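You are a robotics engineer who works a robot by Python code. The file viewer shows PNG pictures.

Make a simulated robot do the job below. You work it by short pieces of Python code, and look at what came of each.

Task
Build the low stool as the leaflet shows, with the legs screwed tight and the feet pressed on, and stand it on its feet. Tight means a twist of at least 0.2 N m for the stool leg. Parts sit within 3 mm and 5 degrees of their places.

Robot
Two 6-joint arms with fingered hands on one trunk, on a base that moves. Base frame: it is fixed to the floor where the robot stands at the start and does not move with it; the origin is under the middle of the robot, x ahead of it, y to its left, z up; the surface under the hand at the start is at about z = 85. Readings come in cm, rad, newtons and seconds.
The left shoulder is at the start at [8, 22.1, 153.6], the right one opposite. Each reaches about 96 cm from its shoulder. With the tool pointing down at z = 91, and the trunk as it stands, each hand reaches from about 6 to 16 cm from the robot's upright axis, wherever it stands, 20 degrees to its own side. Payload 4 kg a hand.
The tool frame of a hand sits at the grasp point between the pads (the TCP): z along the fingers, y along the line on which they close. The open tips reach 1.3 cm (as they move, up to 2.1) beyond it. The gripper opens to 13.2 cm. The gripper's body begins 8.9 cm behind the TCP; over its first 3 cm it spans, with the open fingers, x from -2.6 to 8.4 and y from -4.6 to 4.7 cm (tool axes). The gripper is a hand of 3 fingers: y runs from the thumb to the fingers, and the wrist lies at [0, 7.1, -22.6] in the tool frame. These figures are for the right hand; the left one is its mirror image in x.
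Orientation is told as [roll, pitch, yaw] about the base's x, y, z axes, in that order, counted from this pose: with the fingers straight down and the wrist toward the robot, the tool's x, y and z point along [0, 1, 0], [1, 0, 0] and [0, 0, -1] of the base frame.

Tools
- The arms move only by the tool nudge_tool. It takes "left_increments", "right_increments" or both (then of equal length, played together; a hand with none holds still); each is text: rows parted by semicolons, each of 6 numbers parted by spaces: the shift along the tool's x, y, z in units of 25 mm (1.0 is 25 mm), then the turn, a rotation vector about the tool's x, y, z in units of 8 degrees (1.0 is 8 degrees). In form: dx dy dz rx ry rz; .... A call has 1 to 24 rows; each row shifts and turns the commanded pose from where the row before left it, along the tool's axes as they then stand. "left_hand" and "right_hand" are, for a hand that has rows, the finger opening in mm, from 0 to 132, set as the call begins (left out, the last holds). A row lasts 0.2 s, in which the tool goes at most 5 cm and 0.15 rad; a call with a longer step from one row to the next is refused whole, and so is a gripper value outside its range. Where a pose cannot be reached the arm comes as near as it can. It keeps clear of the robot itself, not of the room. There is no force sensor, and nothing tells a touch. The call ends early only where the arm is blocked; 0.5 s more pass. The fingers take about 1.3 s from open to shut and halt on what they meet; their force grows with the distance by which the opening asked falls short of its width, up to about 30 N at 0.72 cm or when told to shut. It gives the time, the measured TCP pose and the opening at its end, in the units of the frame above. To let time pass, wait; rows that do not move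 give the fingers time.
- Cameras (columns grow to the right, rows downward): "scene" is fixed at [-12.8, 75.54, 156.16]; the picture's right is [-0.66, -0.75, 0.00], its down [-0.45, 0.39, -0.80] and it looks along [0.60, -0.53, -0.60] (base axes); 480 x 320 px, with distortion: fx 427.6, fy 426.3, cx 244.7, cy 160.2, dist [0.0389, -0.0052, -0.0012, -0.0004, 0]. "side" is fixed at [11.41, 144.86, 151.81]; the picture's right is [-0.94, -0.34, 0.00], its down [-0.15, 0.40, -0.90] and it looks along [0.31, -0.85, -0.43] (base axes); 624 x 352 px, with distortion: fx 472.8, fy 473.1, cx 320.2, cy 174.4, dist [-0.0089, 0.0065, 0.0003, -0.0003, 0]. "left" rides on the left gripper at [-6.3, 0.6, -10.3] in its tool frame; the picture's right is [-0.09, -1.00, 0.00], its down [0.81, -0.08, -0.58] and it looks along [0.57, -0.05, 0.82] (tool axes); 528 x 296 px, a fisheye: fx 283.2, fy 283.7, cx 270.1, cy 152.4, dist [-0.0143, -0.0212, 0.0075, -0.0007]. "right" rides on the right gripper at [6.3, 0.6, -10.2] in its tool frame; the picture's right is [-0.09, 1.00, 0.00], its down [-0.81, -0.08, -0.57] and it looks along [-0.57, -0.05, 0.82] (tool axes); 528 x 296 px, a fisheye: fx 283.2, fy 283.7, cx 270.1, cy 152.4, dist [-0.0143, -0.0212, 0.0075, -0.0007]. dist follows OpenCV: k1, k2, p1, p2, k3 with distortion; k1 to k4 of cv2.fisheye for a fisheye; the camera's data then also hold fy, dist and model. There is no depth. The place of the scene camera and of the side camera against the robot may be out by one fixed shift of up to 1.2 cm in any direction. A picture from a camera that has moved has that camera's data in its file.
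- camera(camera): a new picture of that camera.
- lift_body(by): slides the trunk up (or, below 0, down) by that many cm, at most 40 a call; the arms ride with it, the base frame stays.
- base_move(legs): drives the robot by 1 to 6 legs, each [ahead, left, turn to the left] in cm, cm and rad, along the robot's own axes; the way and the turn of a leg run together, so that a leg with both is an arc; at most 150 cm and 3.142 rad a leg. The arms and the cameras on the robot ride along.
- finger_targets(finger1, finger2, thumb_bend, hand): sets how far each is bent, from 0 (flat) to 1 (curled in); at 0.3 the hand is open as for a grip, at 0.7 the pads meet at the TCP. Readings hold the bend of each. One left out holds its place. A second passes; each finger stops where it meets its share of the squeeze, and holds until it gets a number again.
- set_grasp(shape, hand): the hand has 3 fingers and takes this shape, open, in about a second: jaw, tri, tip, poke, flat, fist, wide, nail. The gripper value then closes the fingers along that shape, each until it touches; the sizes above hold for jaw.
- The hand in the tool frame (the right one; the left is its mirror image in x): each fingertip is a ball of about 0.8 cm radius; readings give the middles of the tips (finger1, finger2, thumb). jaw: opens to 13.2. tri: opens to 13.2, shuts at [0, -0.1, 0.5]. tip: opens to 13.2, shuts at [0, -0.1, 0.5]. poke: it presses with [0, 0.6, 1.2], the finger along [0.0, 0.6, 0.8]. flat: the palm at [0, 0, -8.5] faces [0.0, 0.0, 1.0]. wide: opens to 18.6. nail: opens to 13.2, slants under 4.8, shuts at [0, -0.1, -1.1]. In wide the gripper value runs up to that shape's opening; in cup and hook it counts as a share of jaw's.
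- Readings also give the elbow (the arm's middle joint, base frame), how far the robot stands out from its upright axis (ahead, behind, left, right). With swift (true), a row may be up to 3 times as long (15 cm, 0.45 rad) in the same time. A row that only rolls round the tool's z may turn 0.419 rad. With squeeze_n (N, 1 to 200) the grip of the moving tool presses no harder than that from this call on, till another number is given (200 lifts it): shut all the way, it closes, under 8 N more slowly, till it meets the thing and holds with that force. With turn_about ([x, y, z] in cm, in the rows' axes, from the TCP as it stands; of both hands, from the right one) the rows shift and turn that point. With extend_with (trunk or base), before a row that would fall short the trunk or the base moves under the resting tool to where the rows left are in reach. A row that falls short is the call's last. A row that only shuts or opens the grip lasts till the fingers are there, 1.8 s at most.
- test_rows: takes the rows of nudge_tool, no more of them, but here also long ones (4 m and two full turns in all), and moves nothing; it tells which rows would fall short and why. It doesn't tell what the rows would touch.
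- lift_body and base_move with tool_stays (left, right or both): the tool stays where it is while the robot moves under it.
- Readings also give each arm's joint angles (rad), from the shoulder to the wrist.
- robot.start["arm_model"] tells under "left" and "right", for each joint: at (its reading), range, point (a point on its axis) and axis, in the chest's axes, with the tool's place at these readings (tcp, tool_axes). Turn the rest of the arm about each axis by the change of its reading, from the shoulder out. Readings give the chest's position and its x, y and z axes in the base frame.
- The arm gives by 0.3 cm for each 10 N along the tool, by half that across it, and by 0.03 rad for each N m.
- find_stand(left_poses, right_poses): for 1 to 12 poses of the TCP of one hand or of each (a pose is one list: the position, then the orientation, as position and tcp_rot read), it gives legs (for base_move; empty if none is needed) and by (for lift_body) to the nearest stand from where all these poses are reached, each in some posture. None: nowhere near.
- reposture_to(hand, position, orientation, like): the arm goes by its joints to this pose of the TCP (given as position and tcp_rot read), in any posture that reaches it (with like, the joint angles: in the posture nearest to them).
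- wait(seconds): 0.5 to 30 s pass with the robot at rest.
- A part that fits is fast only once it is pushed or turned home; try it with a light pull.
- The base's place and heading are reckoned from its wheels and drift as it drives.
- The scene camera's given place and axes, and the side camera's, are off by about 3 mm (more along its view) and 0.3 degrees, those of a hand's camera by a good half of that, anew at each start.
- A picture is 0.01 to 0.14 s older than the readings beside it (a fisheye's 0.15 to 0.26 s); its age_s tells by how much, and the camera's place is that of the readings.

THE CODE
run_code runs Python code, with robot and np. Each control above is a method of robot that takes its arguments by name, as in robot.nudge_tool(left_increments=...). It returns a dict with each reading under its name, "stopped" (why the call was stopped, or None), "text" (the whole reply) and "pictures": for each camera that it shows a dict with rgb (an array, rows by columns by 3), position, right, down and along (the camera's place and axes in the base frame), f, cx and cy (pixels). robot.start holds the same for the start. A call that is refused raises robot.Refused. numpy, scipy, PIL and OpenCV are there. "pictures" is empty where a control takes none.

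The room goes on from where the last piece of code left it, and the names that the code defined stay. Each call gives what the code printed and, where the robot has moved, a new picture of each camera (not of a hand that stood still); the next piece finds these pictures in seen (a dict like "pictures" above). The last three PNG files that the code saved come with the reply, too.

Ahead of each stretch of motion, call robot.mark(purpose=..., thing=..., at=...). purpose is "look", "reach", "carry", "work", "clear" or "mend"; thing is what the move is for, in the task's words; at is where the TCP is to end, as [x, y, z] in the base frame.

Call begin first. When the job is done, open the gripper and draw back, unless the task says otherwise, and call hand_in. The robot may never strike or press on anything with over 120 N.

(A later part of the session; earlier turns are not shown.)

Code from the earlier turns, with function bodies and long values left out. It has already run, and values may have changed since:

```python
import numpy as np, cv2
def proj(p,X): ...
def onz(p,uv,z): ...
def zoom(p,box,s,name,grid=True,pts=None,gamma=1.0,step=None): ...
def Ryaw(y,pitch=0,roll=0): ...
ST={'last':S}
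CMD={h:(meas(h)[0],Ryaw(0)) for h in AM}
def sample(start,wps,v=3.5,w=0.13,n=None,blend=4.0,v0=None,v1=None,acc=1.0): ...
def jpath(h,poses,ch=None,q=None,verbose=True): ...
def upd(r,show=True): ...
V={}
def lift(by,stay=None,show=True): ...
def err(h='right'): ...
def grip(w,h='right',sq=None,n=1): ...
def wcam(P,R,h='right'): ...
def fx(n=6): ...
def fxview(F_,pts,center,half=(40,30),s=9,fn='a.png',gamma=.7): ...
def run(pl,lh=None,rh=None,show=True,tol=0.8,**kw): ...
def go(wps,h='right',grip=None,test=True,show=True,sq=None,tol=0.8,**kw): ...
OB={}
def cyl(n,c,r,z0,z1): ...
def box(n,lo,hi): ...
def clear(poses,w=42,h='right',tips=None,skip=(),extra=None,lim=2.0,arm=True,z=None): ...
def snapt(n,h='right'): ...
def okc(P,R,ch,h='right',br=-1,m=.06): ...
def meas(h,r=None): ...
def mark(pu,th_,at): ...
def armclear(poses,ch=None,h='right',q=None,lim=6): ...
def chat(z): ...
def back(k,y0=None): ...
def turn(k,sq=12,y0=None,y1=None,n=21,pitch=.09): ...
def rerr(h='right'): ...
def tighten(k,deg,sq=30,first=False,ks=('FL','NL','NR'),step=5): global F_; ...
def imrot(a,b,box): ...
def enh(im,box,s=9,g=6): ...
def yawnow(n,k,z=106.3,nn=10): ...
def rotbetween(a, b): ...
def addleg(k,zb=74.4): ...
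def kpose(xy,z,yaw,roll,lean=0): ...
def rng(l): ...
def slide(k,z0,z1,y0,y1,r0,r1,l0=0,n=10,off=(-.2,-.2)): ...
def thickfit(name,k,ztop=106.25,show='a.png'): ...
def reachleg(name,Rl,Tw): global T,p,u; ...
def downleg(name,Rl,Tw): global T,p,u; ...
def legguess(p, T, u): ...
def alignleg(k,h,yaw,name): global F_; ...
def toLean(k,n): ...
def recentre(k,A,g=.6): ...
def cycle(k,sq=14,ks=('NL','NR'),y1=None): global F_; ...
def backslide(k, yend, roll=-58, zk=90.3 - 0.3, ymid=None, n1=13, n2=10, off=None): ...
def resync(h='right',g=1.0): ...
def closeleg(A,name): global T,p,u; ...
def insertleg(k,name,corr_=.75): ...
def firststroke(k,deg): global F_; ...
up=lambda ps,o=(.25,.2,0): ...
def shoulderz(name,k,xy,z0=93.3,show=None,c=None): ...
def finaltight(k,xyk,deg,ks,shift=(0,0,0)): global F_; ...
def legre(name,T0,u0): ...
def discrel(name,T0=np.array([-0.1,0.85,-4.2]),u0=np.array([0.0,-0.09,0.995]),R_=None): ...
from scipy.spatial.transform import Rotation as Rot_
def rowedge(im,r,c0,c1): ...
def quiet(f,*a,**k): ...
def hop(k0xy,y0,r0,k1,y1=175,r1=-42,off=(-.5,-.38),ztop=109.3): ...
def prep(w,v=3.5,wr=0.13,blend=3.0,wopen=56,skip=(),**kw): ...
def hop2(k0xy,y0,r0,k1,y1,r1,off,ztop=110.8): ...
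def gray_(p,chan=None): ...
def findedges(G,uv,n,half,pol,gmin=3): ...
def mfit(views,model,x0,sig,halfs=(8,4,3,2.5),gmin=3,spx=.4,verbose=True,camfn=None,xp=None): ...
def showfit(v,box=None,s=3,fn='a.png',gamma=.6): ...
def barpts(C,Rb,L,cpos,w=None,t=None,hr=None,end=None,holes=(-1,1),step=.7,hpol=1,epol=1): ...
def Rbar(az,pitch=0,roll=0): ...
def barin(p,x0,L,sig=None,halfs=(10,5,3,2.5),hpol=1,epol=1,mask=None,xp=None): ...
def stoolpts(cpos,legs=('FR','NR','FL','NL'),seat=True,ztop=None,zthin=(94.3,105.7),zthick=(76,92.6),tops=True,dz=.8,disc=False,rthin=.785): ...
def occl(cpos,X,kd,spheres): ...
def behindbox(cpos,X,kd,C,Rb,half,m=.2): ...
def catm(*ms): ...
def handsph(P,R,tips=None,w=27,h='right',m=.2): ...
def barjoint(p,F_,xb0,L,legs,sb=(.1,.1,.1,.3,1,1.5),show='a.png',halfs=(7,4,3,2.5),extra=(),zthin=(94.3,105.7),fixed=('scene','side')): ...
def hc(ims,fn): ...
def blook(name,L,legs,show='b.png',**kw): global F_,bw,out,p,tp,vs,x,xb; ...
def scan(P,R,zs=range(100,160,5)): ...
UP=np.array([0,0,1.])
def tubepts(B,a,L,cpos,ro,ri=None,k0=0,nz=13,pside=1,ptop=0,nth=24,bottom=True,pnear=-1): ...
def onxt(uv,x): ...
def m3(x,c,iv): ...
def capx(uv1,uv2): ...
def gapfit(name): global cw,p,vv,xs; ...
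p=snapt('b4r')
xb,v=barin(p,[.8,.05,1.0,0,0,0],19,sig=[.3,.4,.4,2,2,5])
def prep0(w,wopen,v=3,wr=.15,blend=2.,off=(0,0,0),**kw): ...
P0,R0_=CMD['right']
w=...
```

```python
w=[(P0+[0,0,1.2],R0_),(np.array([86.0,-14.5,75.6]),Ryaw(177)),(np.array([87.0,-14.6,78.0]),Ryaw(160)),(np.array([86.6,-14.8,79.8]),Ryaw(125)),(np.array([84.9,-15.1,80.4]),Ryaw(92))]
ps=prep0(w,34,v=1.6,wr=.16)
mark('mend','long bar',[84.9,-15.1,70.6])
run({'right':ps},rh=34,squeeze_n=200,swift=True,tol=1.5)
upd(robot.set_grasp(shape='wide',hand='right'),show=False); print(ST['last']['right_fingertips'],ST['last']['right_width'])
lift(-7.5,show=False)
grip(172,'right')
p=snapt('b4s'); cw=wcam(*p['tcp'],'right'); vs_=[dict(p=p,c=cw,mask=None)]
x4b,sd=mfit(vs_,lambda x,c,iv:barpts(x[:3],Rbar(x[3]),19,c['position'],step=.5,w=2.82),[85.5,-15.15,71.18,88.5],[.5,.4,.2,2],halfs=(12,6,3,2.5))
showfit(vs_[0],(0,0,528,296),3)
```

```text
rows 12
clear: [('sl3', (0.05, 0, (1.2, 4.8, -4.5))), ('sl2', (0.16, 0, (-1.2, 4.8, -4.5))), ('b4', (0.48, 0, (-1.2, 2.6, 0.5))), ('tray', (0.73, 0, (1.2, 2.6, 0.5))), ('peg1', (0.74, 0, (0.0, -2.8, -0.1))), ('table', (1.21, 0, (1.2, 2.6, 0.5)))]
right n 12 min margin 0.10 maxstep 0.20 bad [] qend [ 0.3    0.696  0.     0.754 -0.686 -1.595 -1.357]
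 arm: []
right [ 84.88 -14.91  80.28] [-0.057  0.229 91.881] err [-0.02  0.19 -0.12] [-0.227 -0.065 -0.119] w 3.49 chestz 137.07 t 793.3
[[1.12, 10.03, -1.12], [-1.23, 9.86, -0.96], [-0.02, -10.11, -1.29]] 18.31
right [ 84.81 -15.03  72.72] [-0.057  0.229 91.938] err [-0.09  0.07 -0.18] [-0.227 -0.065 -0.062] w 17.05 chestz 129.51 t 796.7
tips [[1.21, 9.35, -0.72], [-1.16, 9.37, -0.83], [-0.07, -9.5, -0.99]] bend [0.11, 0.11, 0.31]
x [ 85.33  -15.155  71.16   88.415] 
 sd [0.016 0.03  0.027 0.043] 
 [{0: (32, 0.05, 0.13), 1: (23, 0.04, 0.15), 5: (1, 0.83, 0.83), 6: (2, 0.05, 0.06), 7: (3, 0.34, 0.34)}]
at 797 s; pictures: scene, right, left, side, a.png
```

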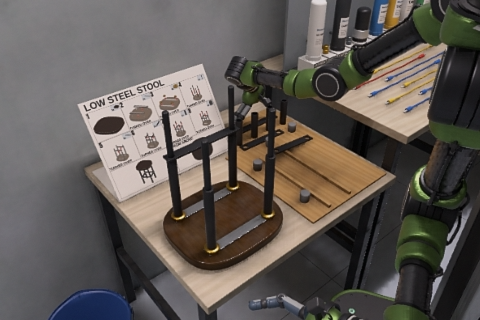

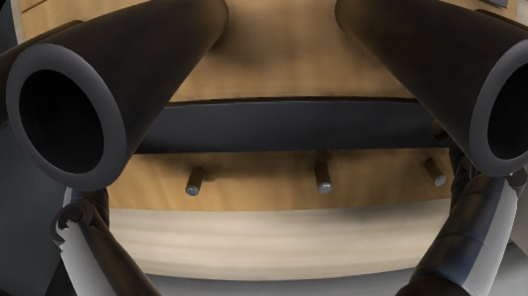

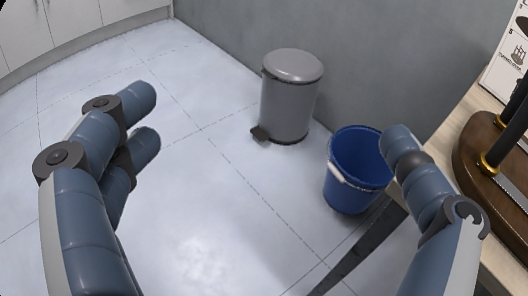

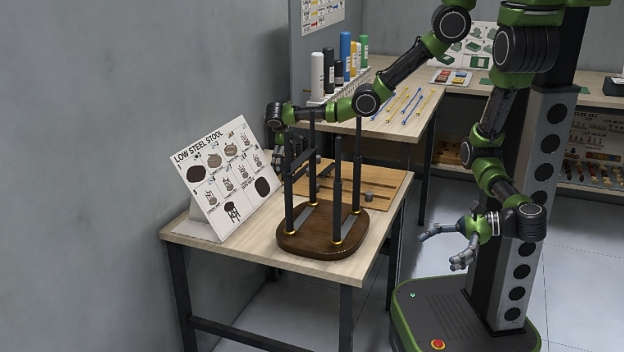

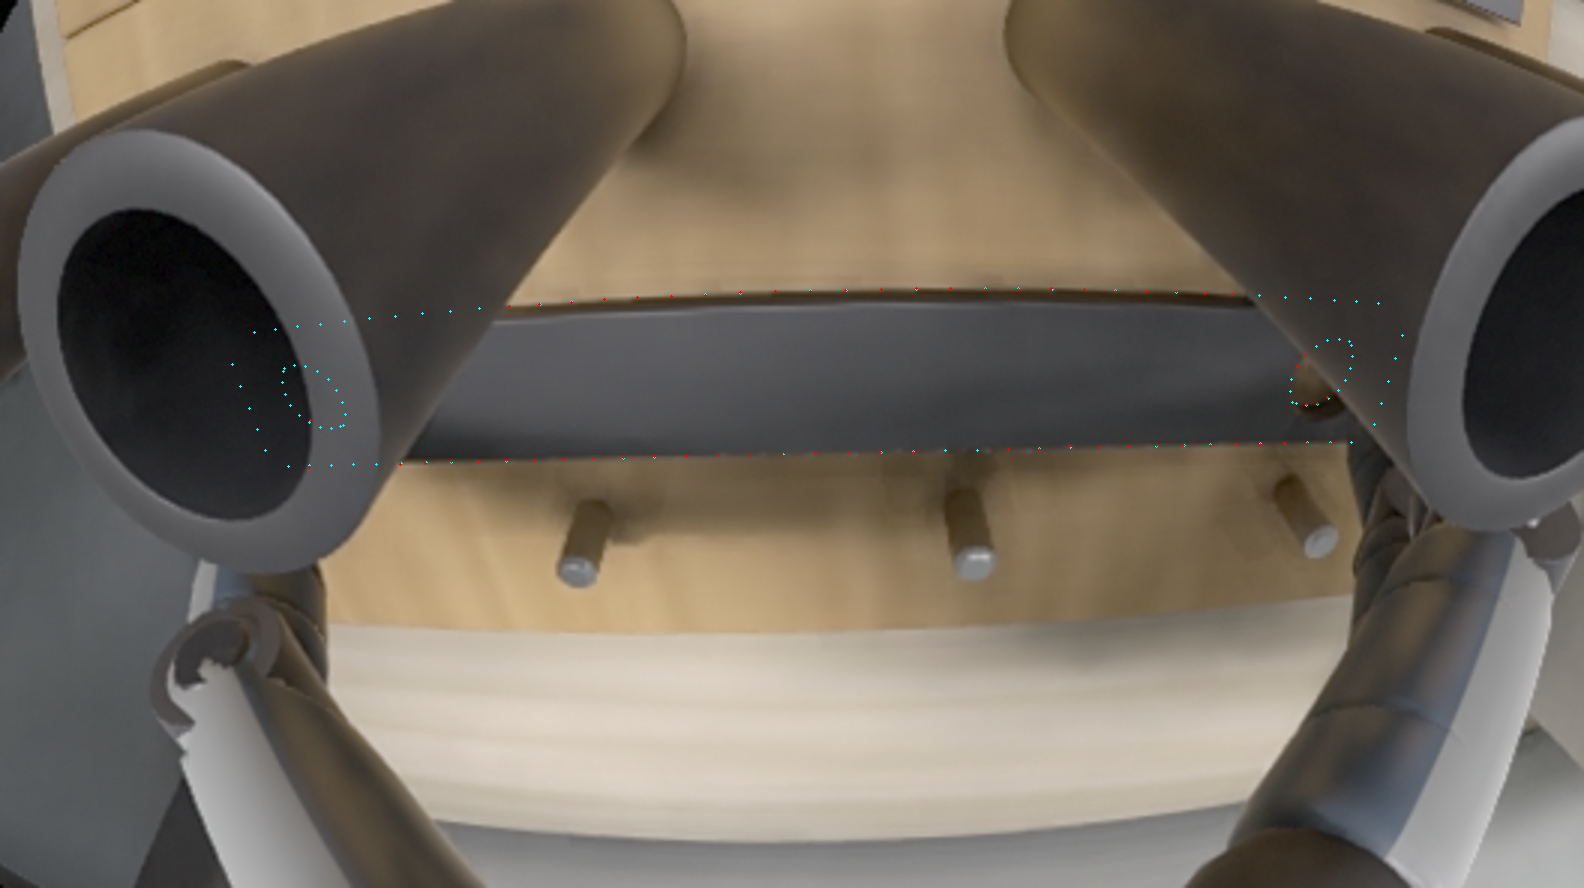

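```python
vv=dict(p=p,c=cw,mask=None)
def m2(x,c,iv): return catm(*[tubepts(np.r_[x[2*i:2*i+2],x[4]],UP,9.62,c['position'],1.24,.87,k0=10*i) for i in range(2)])
xs2,sd=mfit([vv],m2,[79.9,-10.75,79.8,-17.8,70.68],[.5]*4+[.3],halfs=(16,8,4,2.5))
yc=(xs2[1]+xs2[3])/2-3.51+2.73; print('bar centre y from sleeves',yc)
C=np.array([x4b[0],(yc+x4b[1])/2]); a=np.radians(x4b[3]); a=np.array([np.cos(a),np.sin(a)])
P,R=p['tcp']; tp_=np.array(p['tips'])
print('holes',C+a*9.5,C-a*9.5,'tips',(P+R@tp_[1]).round(2),(P+R@tp_[2]).round(2))
zoom(p,(400,100,500,190),10,'a.png',gamma=.45,pts=proj(cw,np.array([P+R@tp_[1],P+R@tp_[0]])))
```

```text
x [ 79.903 -10.874  79.78  -17.902  70.624] 
 sd [0.003 0.004 0.002 0.004 0.004] 
 [{0: (13, -1.06, 1.06), 1: (12, 0.35, 0.35), 2: (13, -0.08, 0.11), 3: (4, -0.13, 0.13), 10: (14, 0.06, 0.34), 11: (23, -0.2, 0.26), 12: (24, 0.06, 0.16), 13: (3, 0.35, 0.35)}]
bar centre y from sleeves -15.16828956965578
holes [85.593 -5.665] [ 85.067 -24.658] tips [85.65 -5.62 73.51] [ 85.2  -24.52  73.75]
at 797 s; pictures: a.png
```

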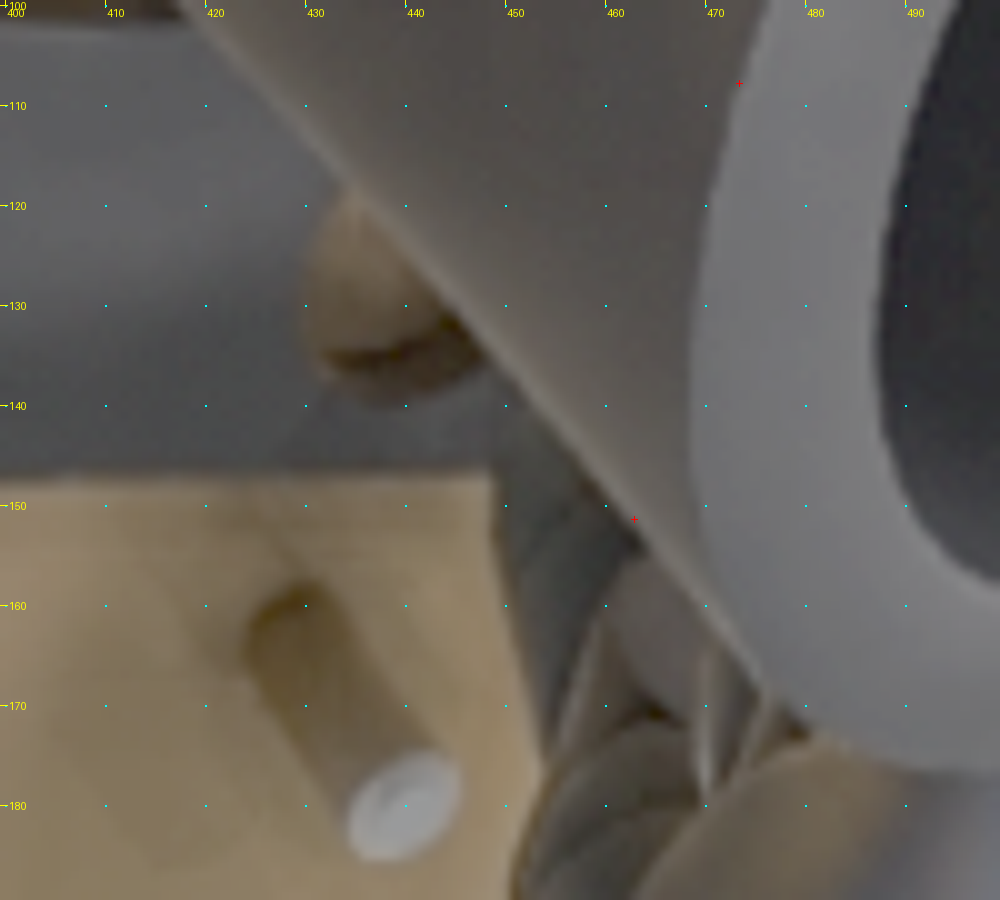

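```python
R1=Ryaw(91.95,-.25,0)
e_=err('right'); P0=CMD['right'][0]
xy=np.array([84.76,-15.14])
go([(np.r_[xy,71.8],R1),(np.r_[xy,70.33],R1)],v=.6,v1=.1,tol=1.5)
print(ST['last']['right_fingertips'])
p=snapt('b4t'); cw=wcam(*p['tcp'],'right'); vs_=[dict(p=p,c=cw,mask=None)]
x4b,sd=mfit(vs_,lambda x,c,iv:barpts(x[:3],Rbar(x[3]),19,c['position'],step=.5,w=2.82,holes=()),[85.3,-15.15,71.18,88.5],[.5,.1,.2,2],halfs=(12,6,3,2.5))
showfit(vs_[0],(0,0,528,296),3)
P,R=p['tcp']; print([(P+R@np.array(t)).round(2) for t in p['tips']])
```

```text
right [ 84.71  -14.981  70.8  ] [-0.286 -0.573 92.167] err [-0.05   0.159  0.47 ] [ 0.333 -0.275  0.215] w 17.11 chestz 129.63 t 798.1
[[1.21, 9.35, -0.72], [-1.24, 9.58, -0.89], [-0.07, -9.5, -0.99]]
x [ 85.305 -15.068  71.19   88.37 ] 
 sd [0.016 0.088 0.023 0.049] 
 [{0: (30, -0.01, 0.15), 1: (22, -0.01, 0.15), 3: (1, 1.19, 1.19)}]
[array([83.14, -5.69, 71.61]), array([85.58, -5.37, 71.79]), array([ 85.13, -24.48,  71.7 ])]
at 798 s; pictures: scene, right, side, a.png
```

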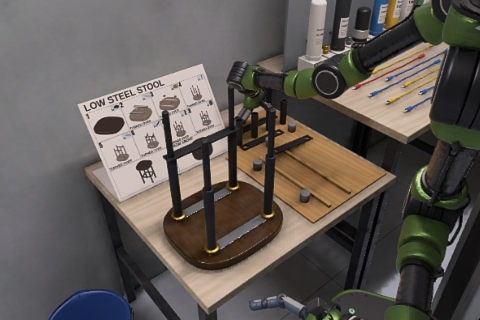

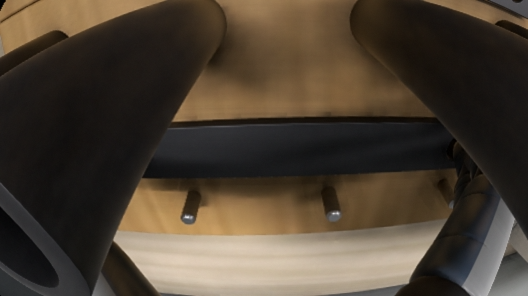

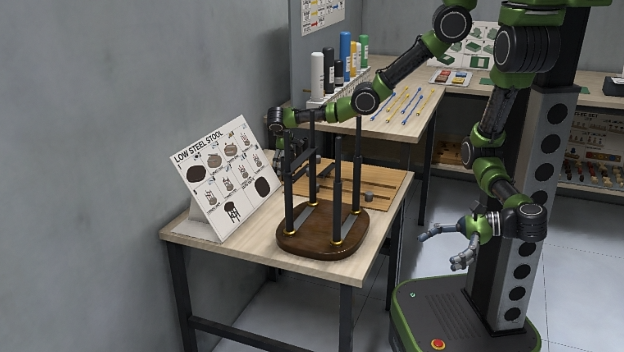

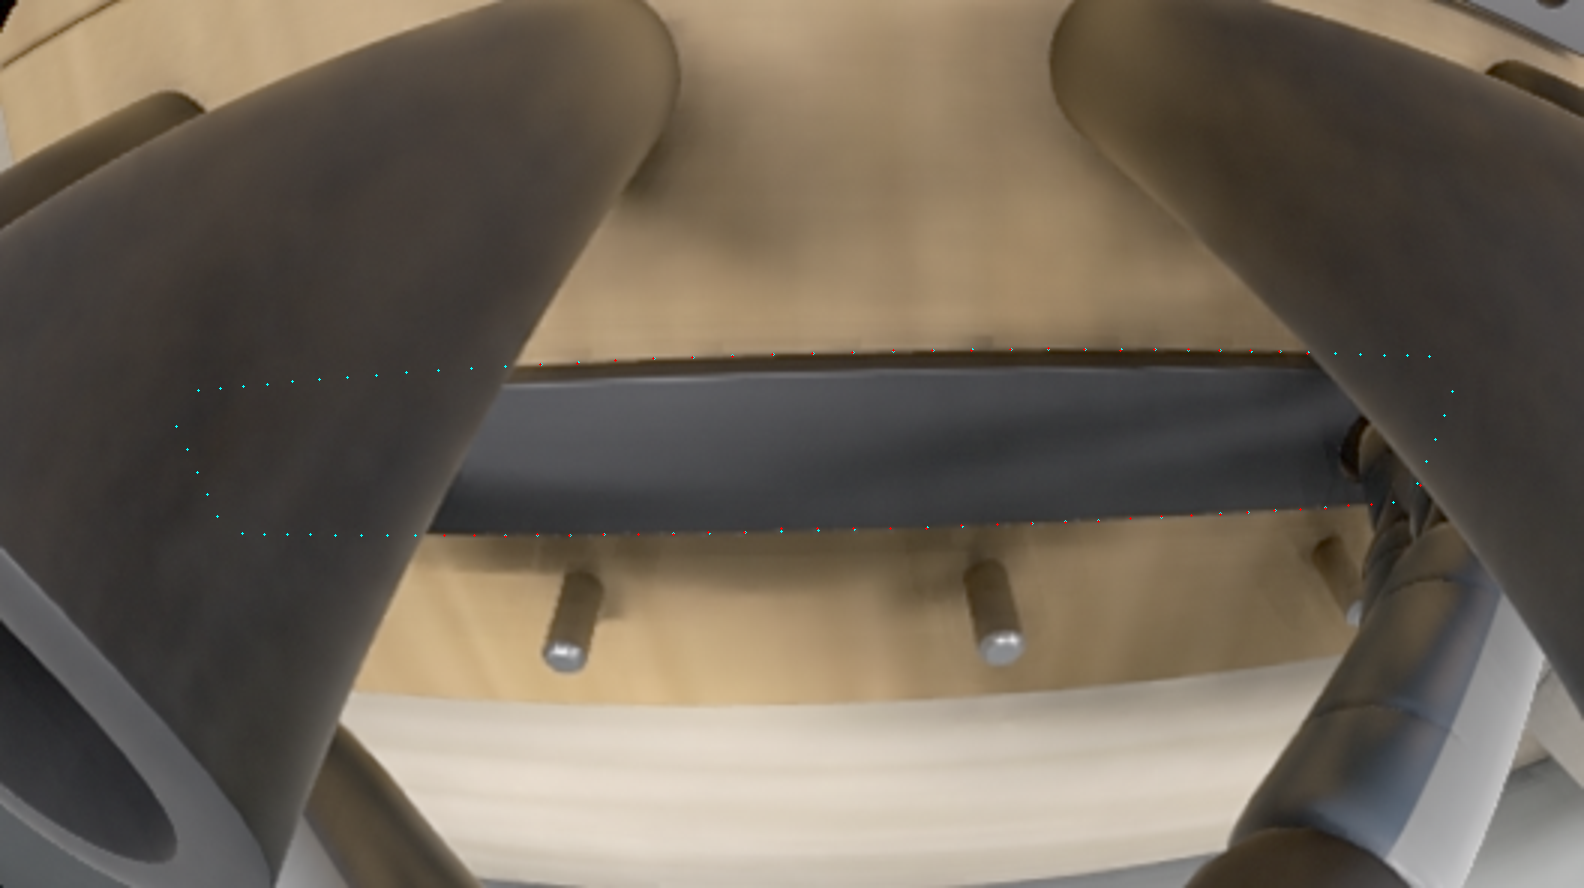

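```python
P0,R0_=CMD['right']; R1=Ryaw(91.9,0.1,0)
run({'right':[(P0+d,R1) for d in np.array([[0,-.05,.5],[0,-.2,.55],[.02,-.24,.35],[.02,-.24,.1],[.02,-.24,-.05]])]},tol=1.5)
p=snapt('b4u'); cw=wcam(*p['tcp'],'right'); vs_=[dict(p=p,c=cw,mask=None)]
x4b,sd=mfit(vs_,lambda x,c,iv:barpts(x[:3],Rbar(x[3]),19,c['position'],step=.5,w=2.82,holes=()),[85.3,-15.15,71.18,88.5],[.5,.01,.2,2],halfs=(8,4,3,2.5))
P,R=p['tcp']; print(p['tips'],[(P+R@np.array(t)).round(2) for t in p['tips']])
hc([zoom(V[n],(425,120,495,190),10,None,gamma=.4) for n in ('b4t','b4u')],'a.png')
```

```text
right [ 84.87 -15.13  70.76] [-0.344 -0.344 91.995] err [0.09 0.25 0.48] [ 0.455 -0.328  0.094] w 17.02 chestz 129.61 t 799.6
x [ 85.4   -15.149  71.212  88.464] 
 sd [0.013 0.01  0.019 0.048] 
 [{0: (29, -0.02, 0.1), 1: (22, -0.02, 0.08), 3: (1, 0.27, 0.27)}]
[[1.16, 9.22, -0.61], [-1.22, 9.68, -0.86], [-0.03, -9.42, -0.82]] [array([83.39, -5.96, 71.42]), array([85.75, -5.42, 71.69]), array([ 85.22, -24.55,  71.52])]
at 800 s; pictures: scene, side, a.png
```

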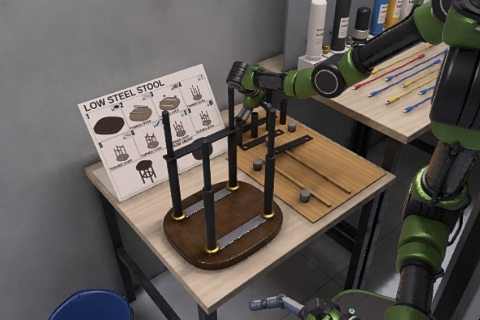

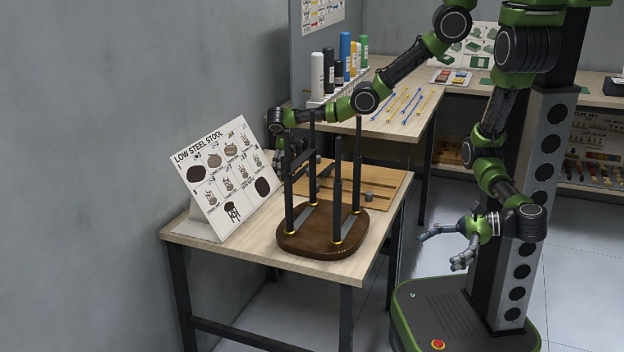

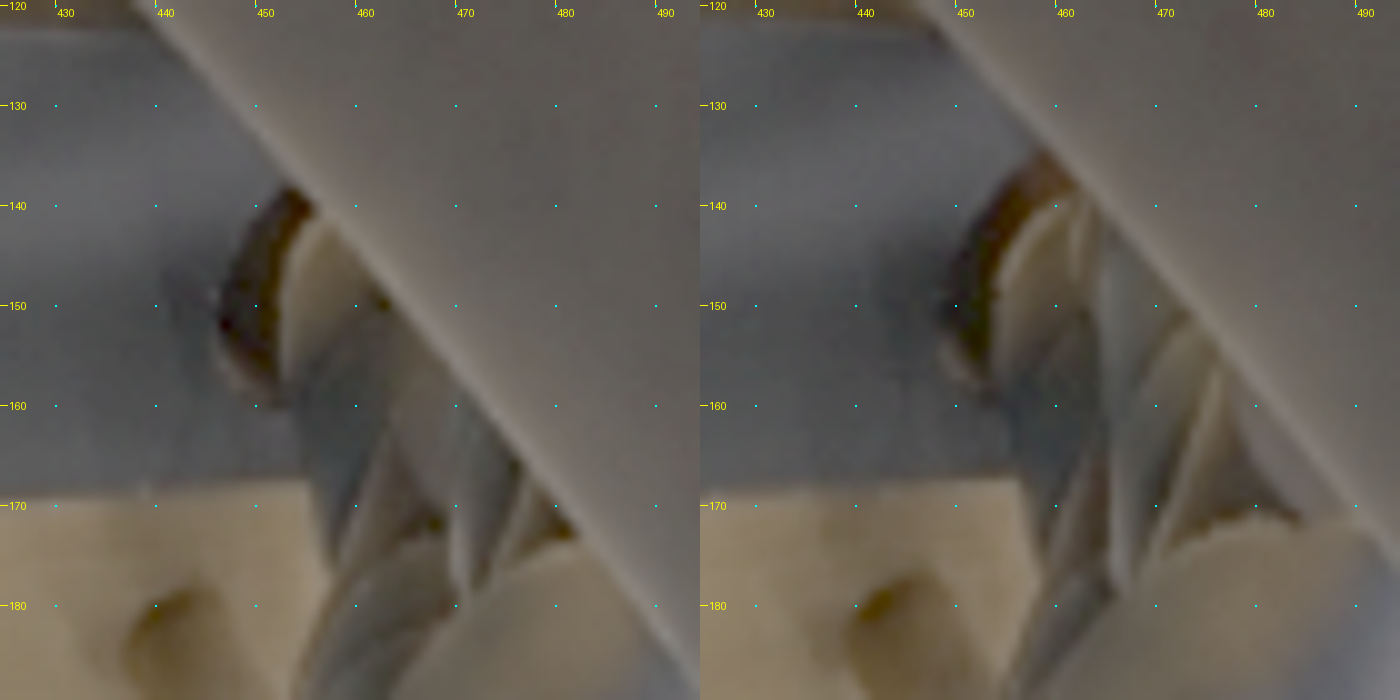

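```python
P0,R0_=CMD['right']; R1=Ryaw(91.9,0.1,0)
run({'right':[(P0+d,R1) for d in np.array([[0,0,.55],[0,0,.7],[0,-.02,.6],[0,-.05,.35],[0,-.05,.1],[0,-.05,0]])]},rh=167,tol=1.5)
p=snapt('b4v'); cw=wcam(*p['tcp'],'right'); vs_=[dict(p=p,c=cw,mask=None)]
x4b,sd=mfit(vs_,lambda x,c,iv:barpts(x[:3],Rbar(x[3]),19,c['position'],step=.5,w=2.82,holes=()),[85.3,-15.15,71.18,88.5],[.5,.01,.2,2],halfs=(8,4,3,2.5))
P,R=p['tcp']; print(p['tips'],[(P+R@np.array(t)).round(2) for t in p['tips']])
hc([zoom(V[n],(425,120,495,190),10,None,gamma=.4) for n in ('b4u','b4v')],'a.png')
F_=fx(10); fxview(F_,[P+R@np.array(t) for t in p['tips']],[85.3,-12,72],(30,22),14,'b.png')
```

```text
right [ 84.891 -15.16   70.75 ] [-0.172 -0.057 91.823] err [0.111 0.27  0.47 ] [ 0.163 -0.167 -0.077] w 16.67 chestz 129.61 t 801.2
x [ 85.467 -15.152  71.176  88.399] 
 sd [0.013 0.01  0.019 0.046] 
 [{0: (28, 0.03, 0.14), 1: (24, 0.0, 0.13), 3: (2, -0.44, 0.44)}]
[[1.18, 9.03, -0.53], [-1.16, 9.29, -0.69], [0.02, -9.26, -0.79]] [array([83.42, -6.17, 71.29]), array([85.75, -5.84, 71.45]), array([ 85.16, -24.42,  71.53])]
at 801 s; pictures: scene, right, side, a.png, b.png
```

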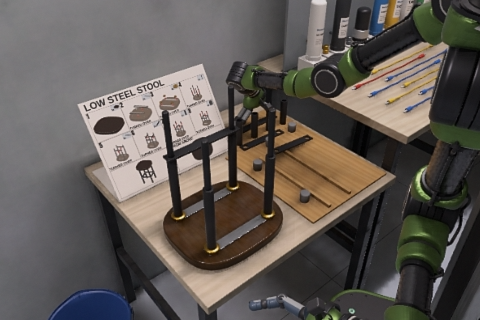

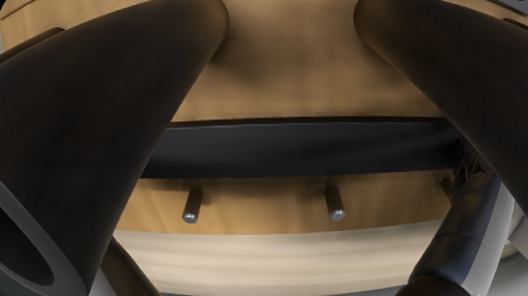

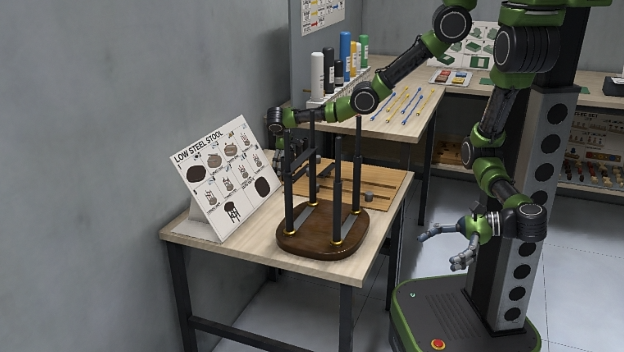

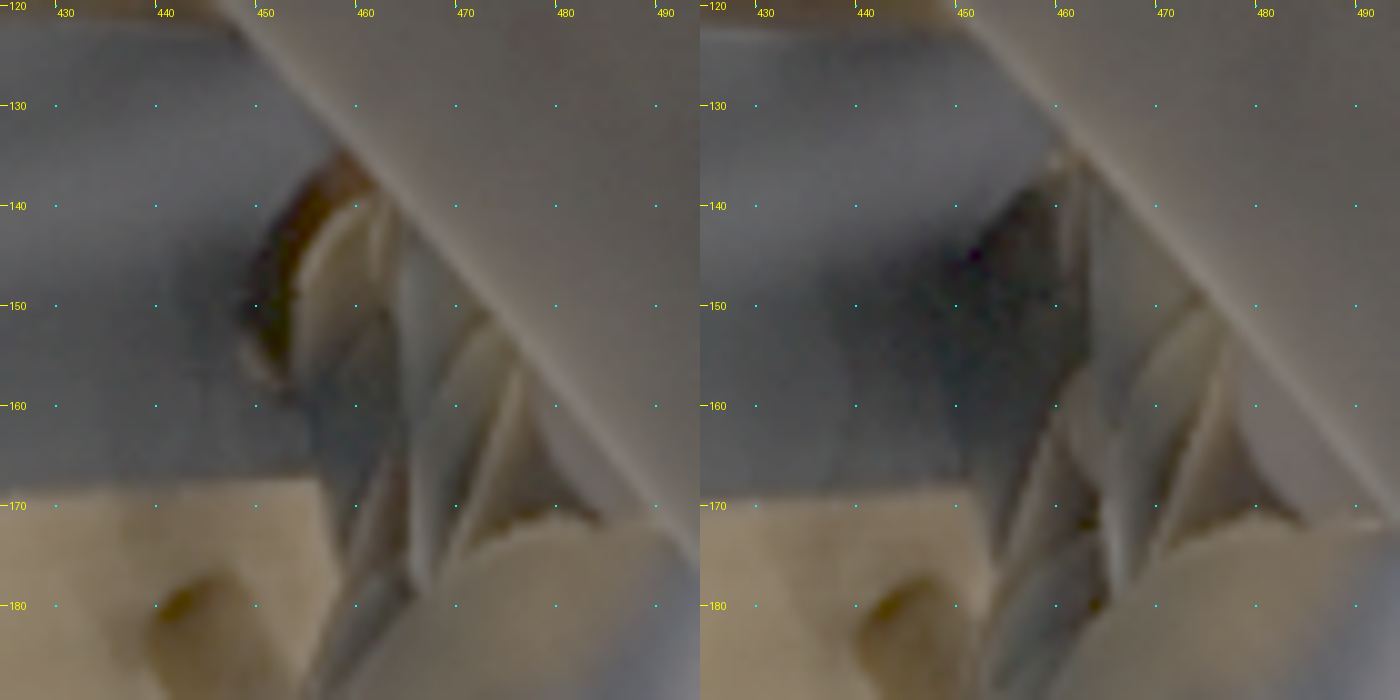

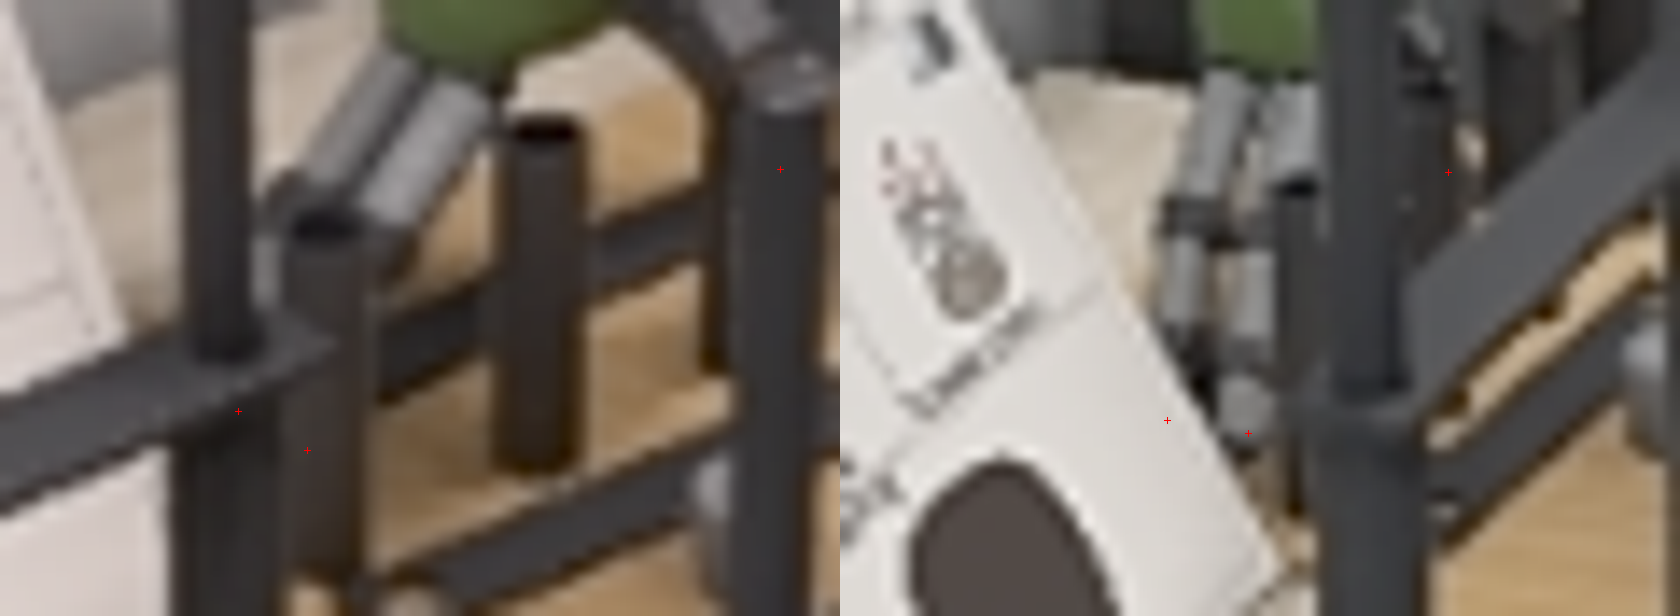

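```python
P0,R0_=CMD['right']
run({'right':[(P0+[.05,.1,z],R0_) for z in (.02,.1,.2,.3)]},rh=179,tol=1.5)
print(ST['last']['right_fingertips'])
mark('carry','long bar',[55,-8,73])
P0,R0_=CMD['right']
run({'right':[(P0+[0,0,z],R0_) for z in (.2,.45,.75,1.05,1.3)]},tol=1.5)
p=snapt('b4w'); cw=wcam(*p['tcp'],'right'); vs_=[dict(p=p,c=cw,mask=None)]
x4b,sd=mfit(vs_,lambda x,c,iv:barpts(x[:3],Rbar(*x[3:6]),19,c['position'],step=.5,w=2.82,holes=()),[85.4,-15.15,71.7,88.5,0,0],[.5,.01,1,2,3,3],halfs=(16,8,4,3,2.5))
P,R=p['tcp']; print(p['tips'],[(P+R@np.array(t)).round(2) for t in p['tips']])
showfit(vs_[0],(0,0,528,296),3)
```

```text
right [ 84.881 -15.17   70.73 ] [-0.172 -0.057 91.823] err [0.051 0.16  0.15 ] [ 0.163 -0.167 -0.077] w 18.08 chestz 129.5 t 802.6
[[1.19, 9.93, -1.06], [-1.08, 9.4, -0.65], [0.0, -9.53, -0.85]]
right [ 84.611 -15.361  71.86 ] [ 0.     0.344 92.052] err [-0.219 -0.031 -0.02 ] [-0.244 -0.008  0.152] w 17.78 chestz 129.6 t 804.1
x [ 85.348 -15.149  71.331  88.77    0.261  -0.62 ] 
 sd [0.014 0.01  0.024 0.1   0.133 0.427] 
 [{0: (30, 0.03, 0.12), 1: (23, 0.0, 0.09), 2: (2, -1.13, 1.15), 3: (1, 0.04, 0.04)}]
[[1.28, 9.83, -1.06], [-1.26, 9.73, -0.92], [0.02, -9.74, -1.13]] [array([82.98, -5.58, 72.86]), array([85.52, -5.59, 72.72]), array([ 84.94, -25.09,  73.05])]
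at 804 s; pictures: scene, right, side, a.png
```

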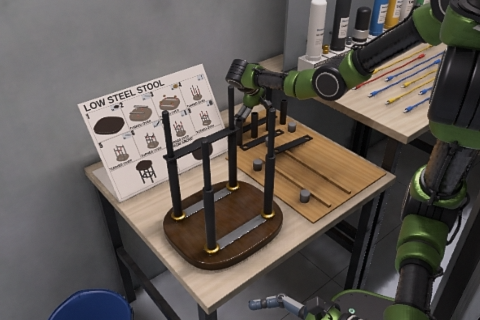

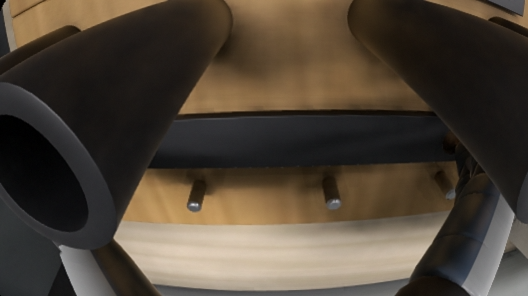

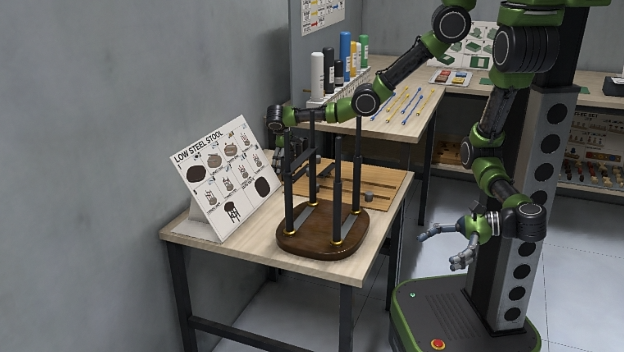

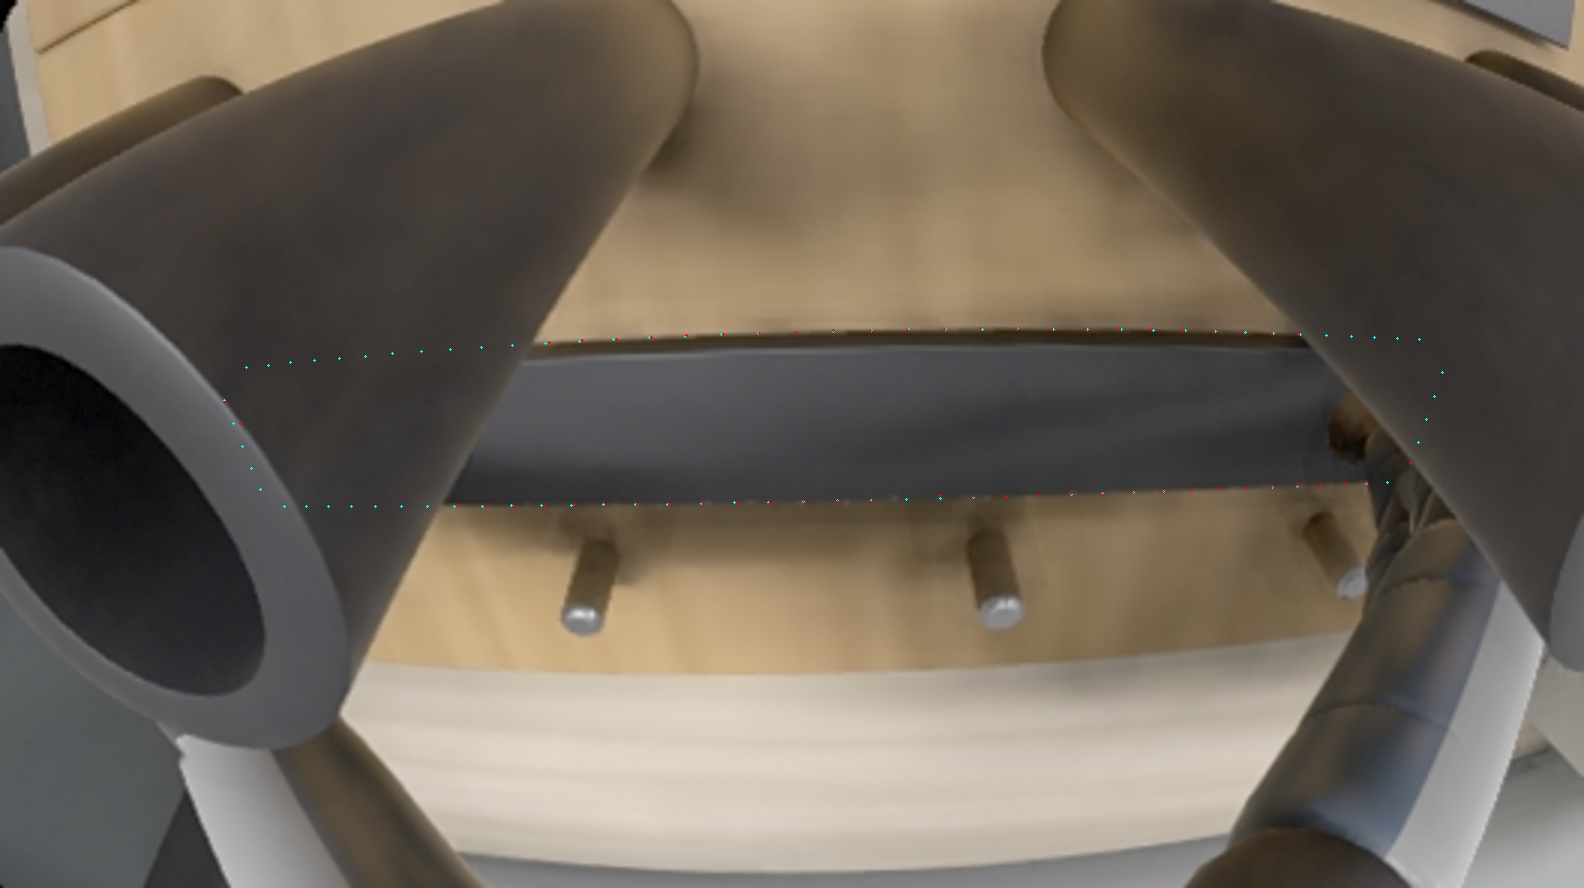

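```python
hc([zoom(V['b4c'],(400,70,510,180),8,None,gamma=.5),zoom(V['b4c'],(60,115,170,225),8,None,gamma=.5)],'a.png')
print(V['b4c']['tips'])
print('finger distal',onxt((451.7,105),2.0),'mid',onxt((476,155),2.08))
print('wide finger mid',onxt((515,173),2.08),'thumb mid wide',onxt((70.7,218),0.95),'thumb mid open',onxt((98,200),0.95))
for uv in ((119,163),(122,150)): print('thumb distal',onxt(uv,0.0))
print(V['b4s']['tips'])
```

```text
[[1.17, 7.53, 0.46], [-1.17, 7.39, 0.43], [0.01, -7.6, 0.4]]
finger distal [ 2.     6.959 -1.858] mid [ 2.08   5.86  -5.089]
wide finger mid [ 2.08   6.835 -6.08 ] thumb mid wide [ 0.95  -6.739 -5.478] thumb mid open [ 0.95  -5.911 -4.592]
thumb distal [ 0.    -7.091 -1.162]
thumb distal [ 0.    -7.447 -0.079]
[[1.21, 9.35, -0.72], [-1.16, 9.37, -0.83], [-0.07, -9.5, -0.99]]
at 804 s; pictures: a.png
```

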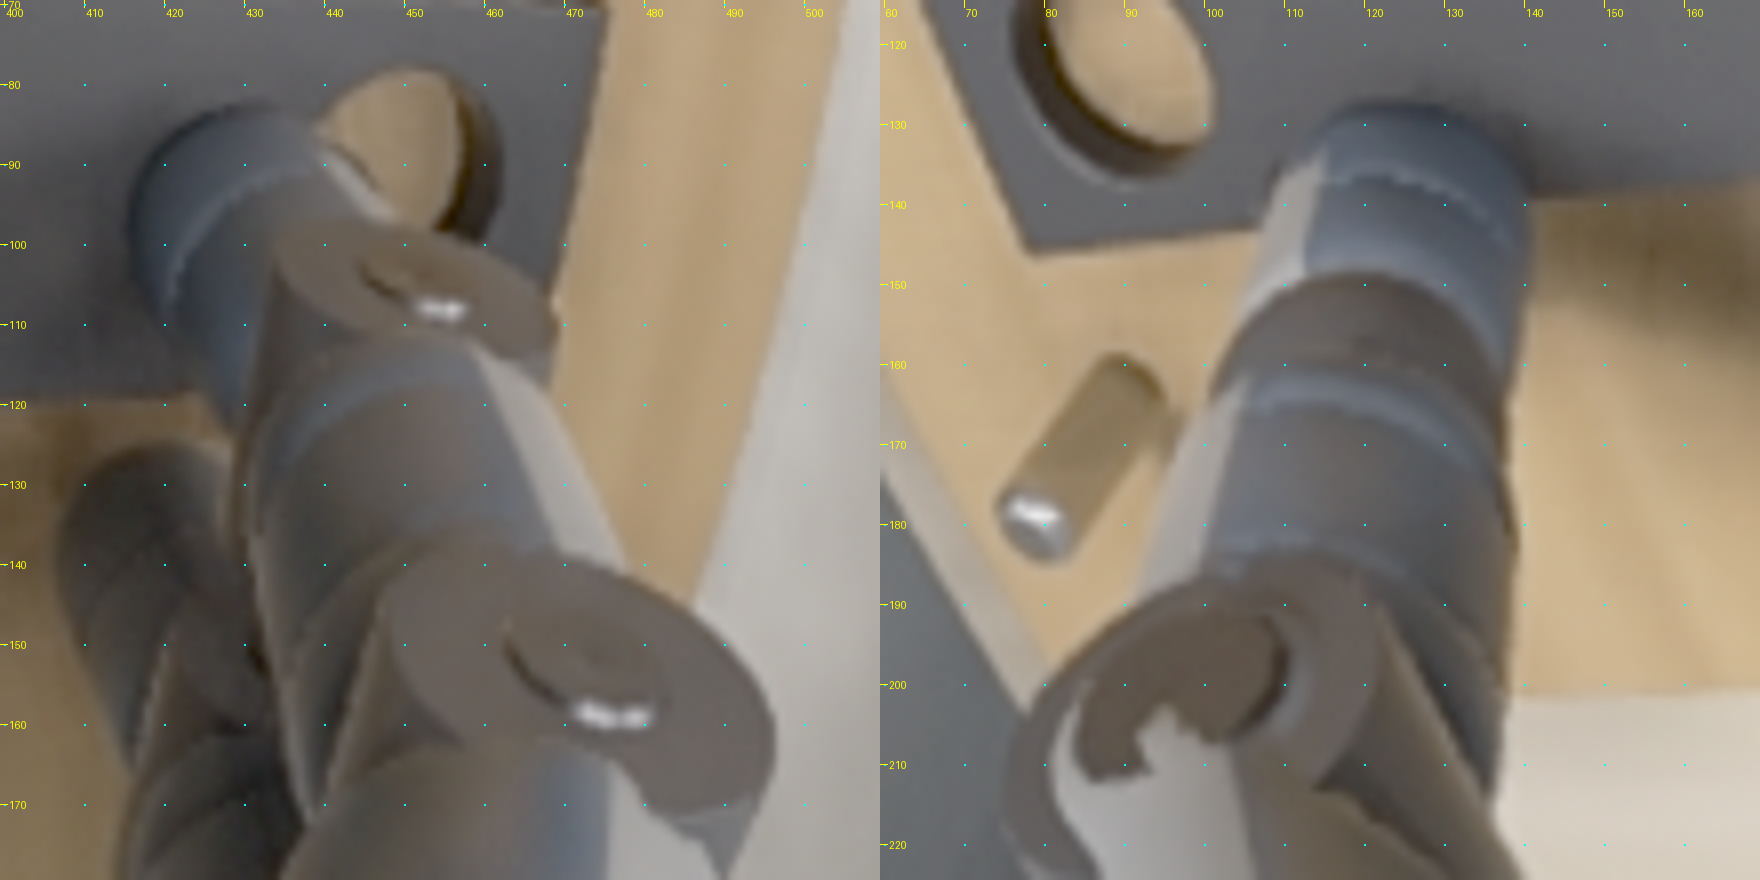

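```python
p=V['b4w']; cw=wcam(*p['tcp'],'right'); vv=dict(p=p,c=cw,mask=None)
xs3,sd=mfit([vv],m2,xs2,[.5]*4+[.3],halfs=(16,8,4,2.5),verbose=False); print(xs3)
for n,uvs in (('b4s',[(429.7,128)]),('b4w',[(443.5,142)])):
    c_=wcam(*V[n]['tcp'],'right'); print(n,[onz(c_,np.array(u_,float),71.15 if n=='b4s' else 71.28) for u_ in uvs])
zoom(p,(420,110,490,180),10,'a.png',gamma=.45)
print(CMD['right'][0],meas('right')[0])
```

```text
[ 79.816 -10.868  79.717 -17.936  70.684]
b4s [array([85.708, -6.492, 71.15 ])]
b4w [array([85.755, -6.354, 71.28 ])]
[ 84.83 -15.33  71.88] [ 84.611 -15.361  71.86 ]
at 804 s; pictures: a.png
```

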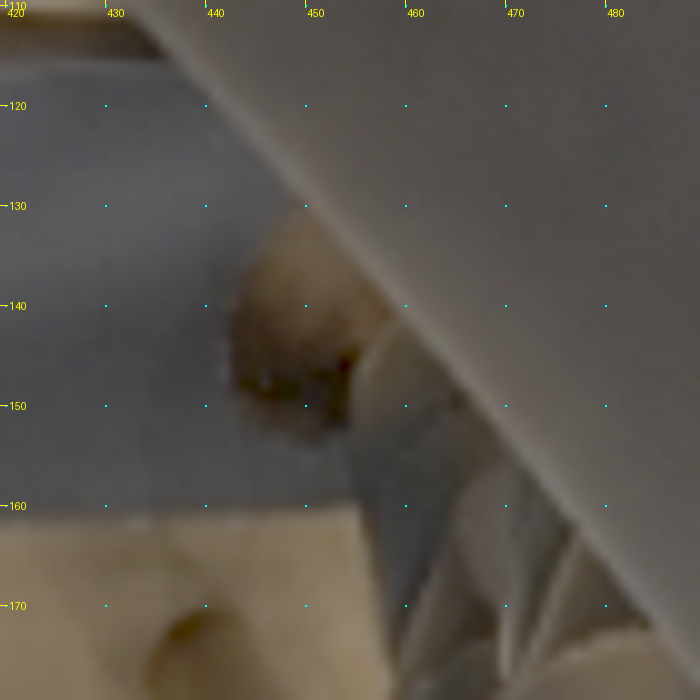

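```python
mark('mend','long bar',[84.8,-15.15,70.7])
R1=Ryaw(92.1,0.1,0)
run({'right':[(np.array([84.85,-15.24,z]),R1) for z in (71.9,71.7,71.35,71.0,70.65,70.35)]},rh=168,tol=1.5)
def wlook(name,z0=71.18,halfs=(8,4,3,2.5)):
    global p,x4b,vs_
    p=snapt(name); cw=wcam(*p['tcp'],'right'); vs_=[dict(p=p,c=cw,mask=None)]
    x4b,sd=mfit(vs_,lambda x,c,iv:barpts(x[:3],Rbar(*x[3:6]),19,c['position'],step=.5,w=2.82,holes=()),[85.4,-15.15,z0,88.5,0,0],[.5,.01,1,2,3,2],halfs=halfs,verbose=False)
    P,R=p['tcp']; print('bar',np.round(x4b,2),'tips',p['tips'],[(P+R@np.array(t)).round(2) for t in p['tips']],ST['last']['right_bend'])
wlook('b4x'); hc([zoom(V[n],(425,120,495,190),10,None,gamma=.4) for n in ('b4v','b4x')],'a.png')
```

```text
right [ 84.85 -15.1   70.74] [-0.172 -0.    91.881] err [0.   0.14 0.39] [ 0.106 -0.168 -0.219] w 16.88 chestz 129.57 t 805.8
bar [ 85.35 -15.15  71.36  88.65   0.39   1.25] tips [[1.17, 9.35, -0.71], [-1.23, 9.26, -0.71], [-0.03, -9.41, -0.91]] [array([83.37, -5.79, 71.45]), array([85.77, -5.81, 71.45]), array([ 85.19, -24.5 ,  71.65])] [0.12, 0.13, 0.31]
at 806 s; pictures: scene, right, side, a.png
```

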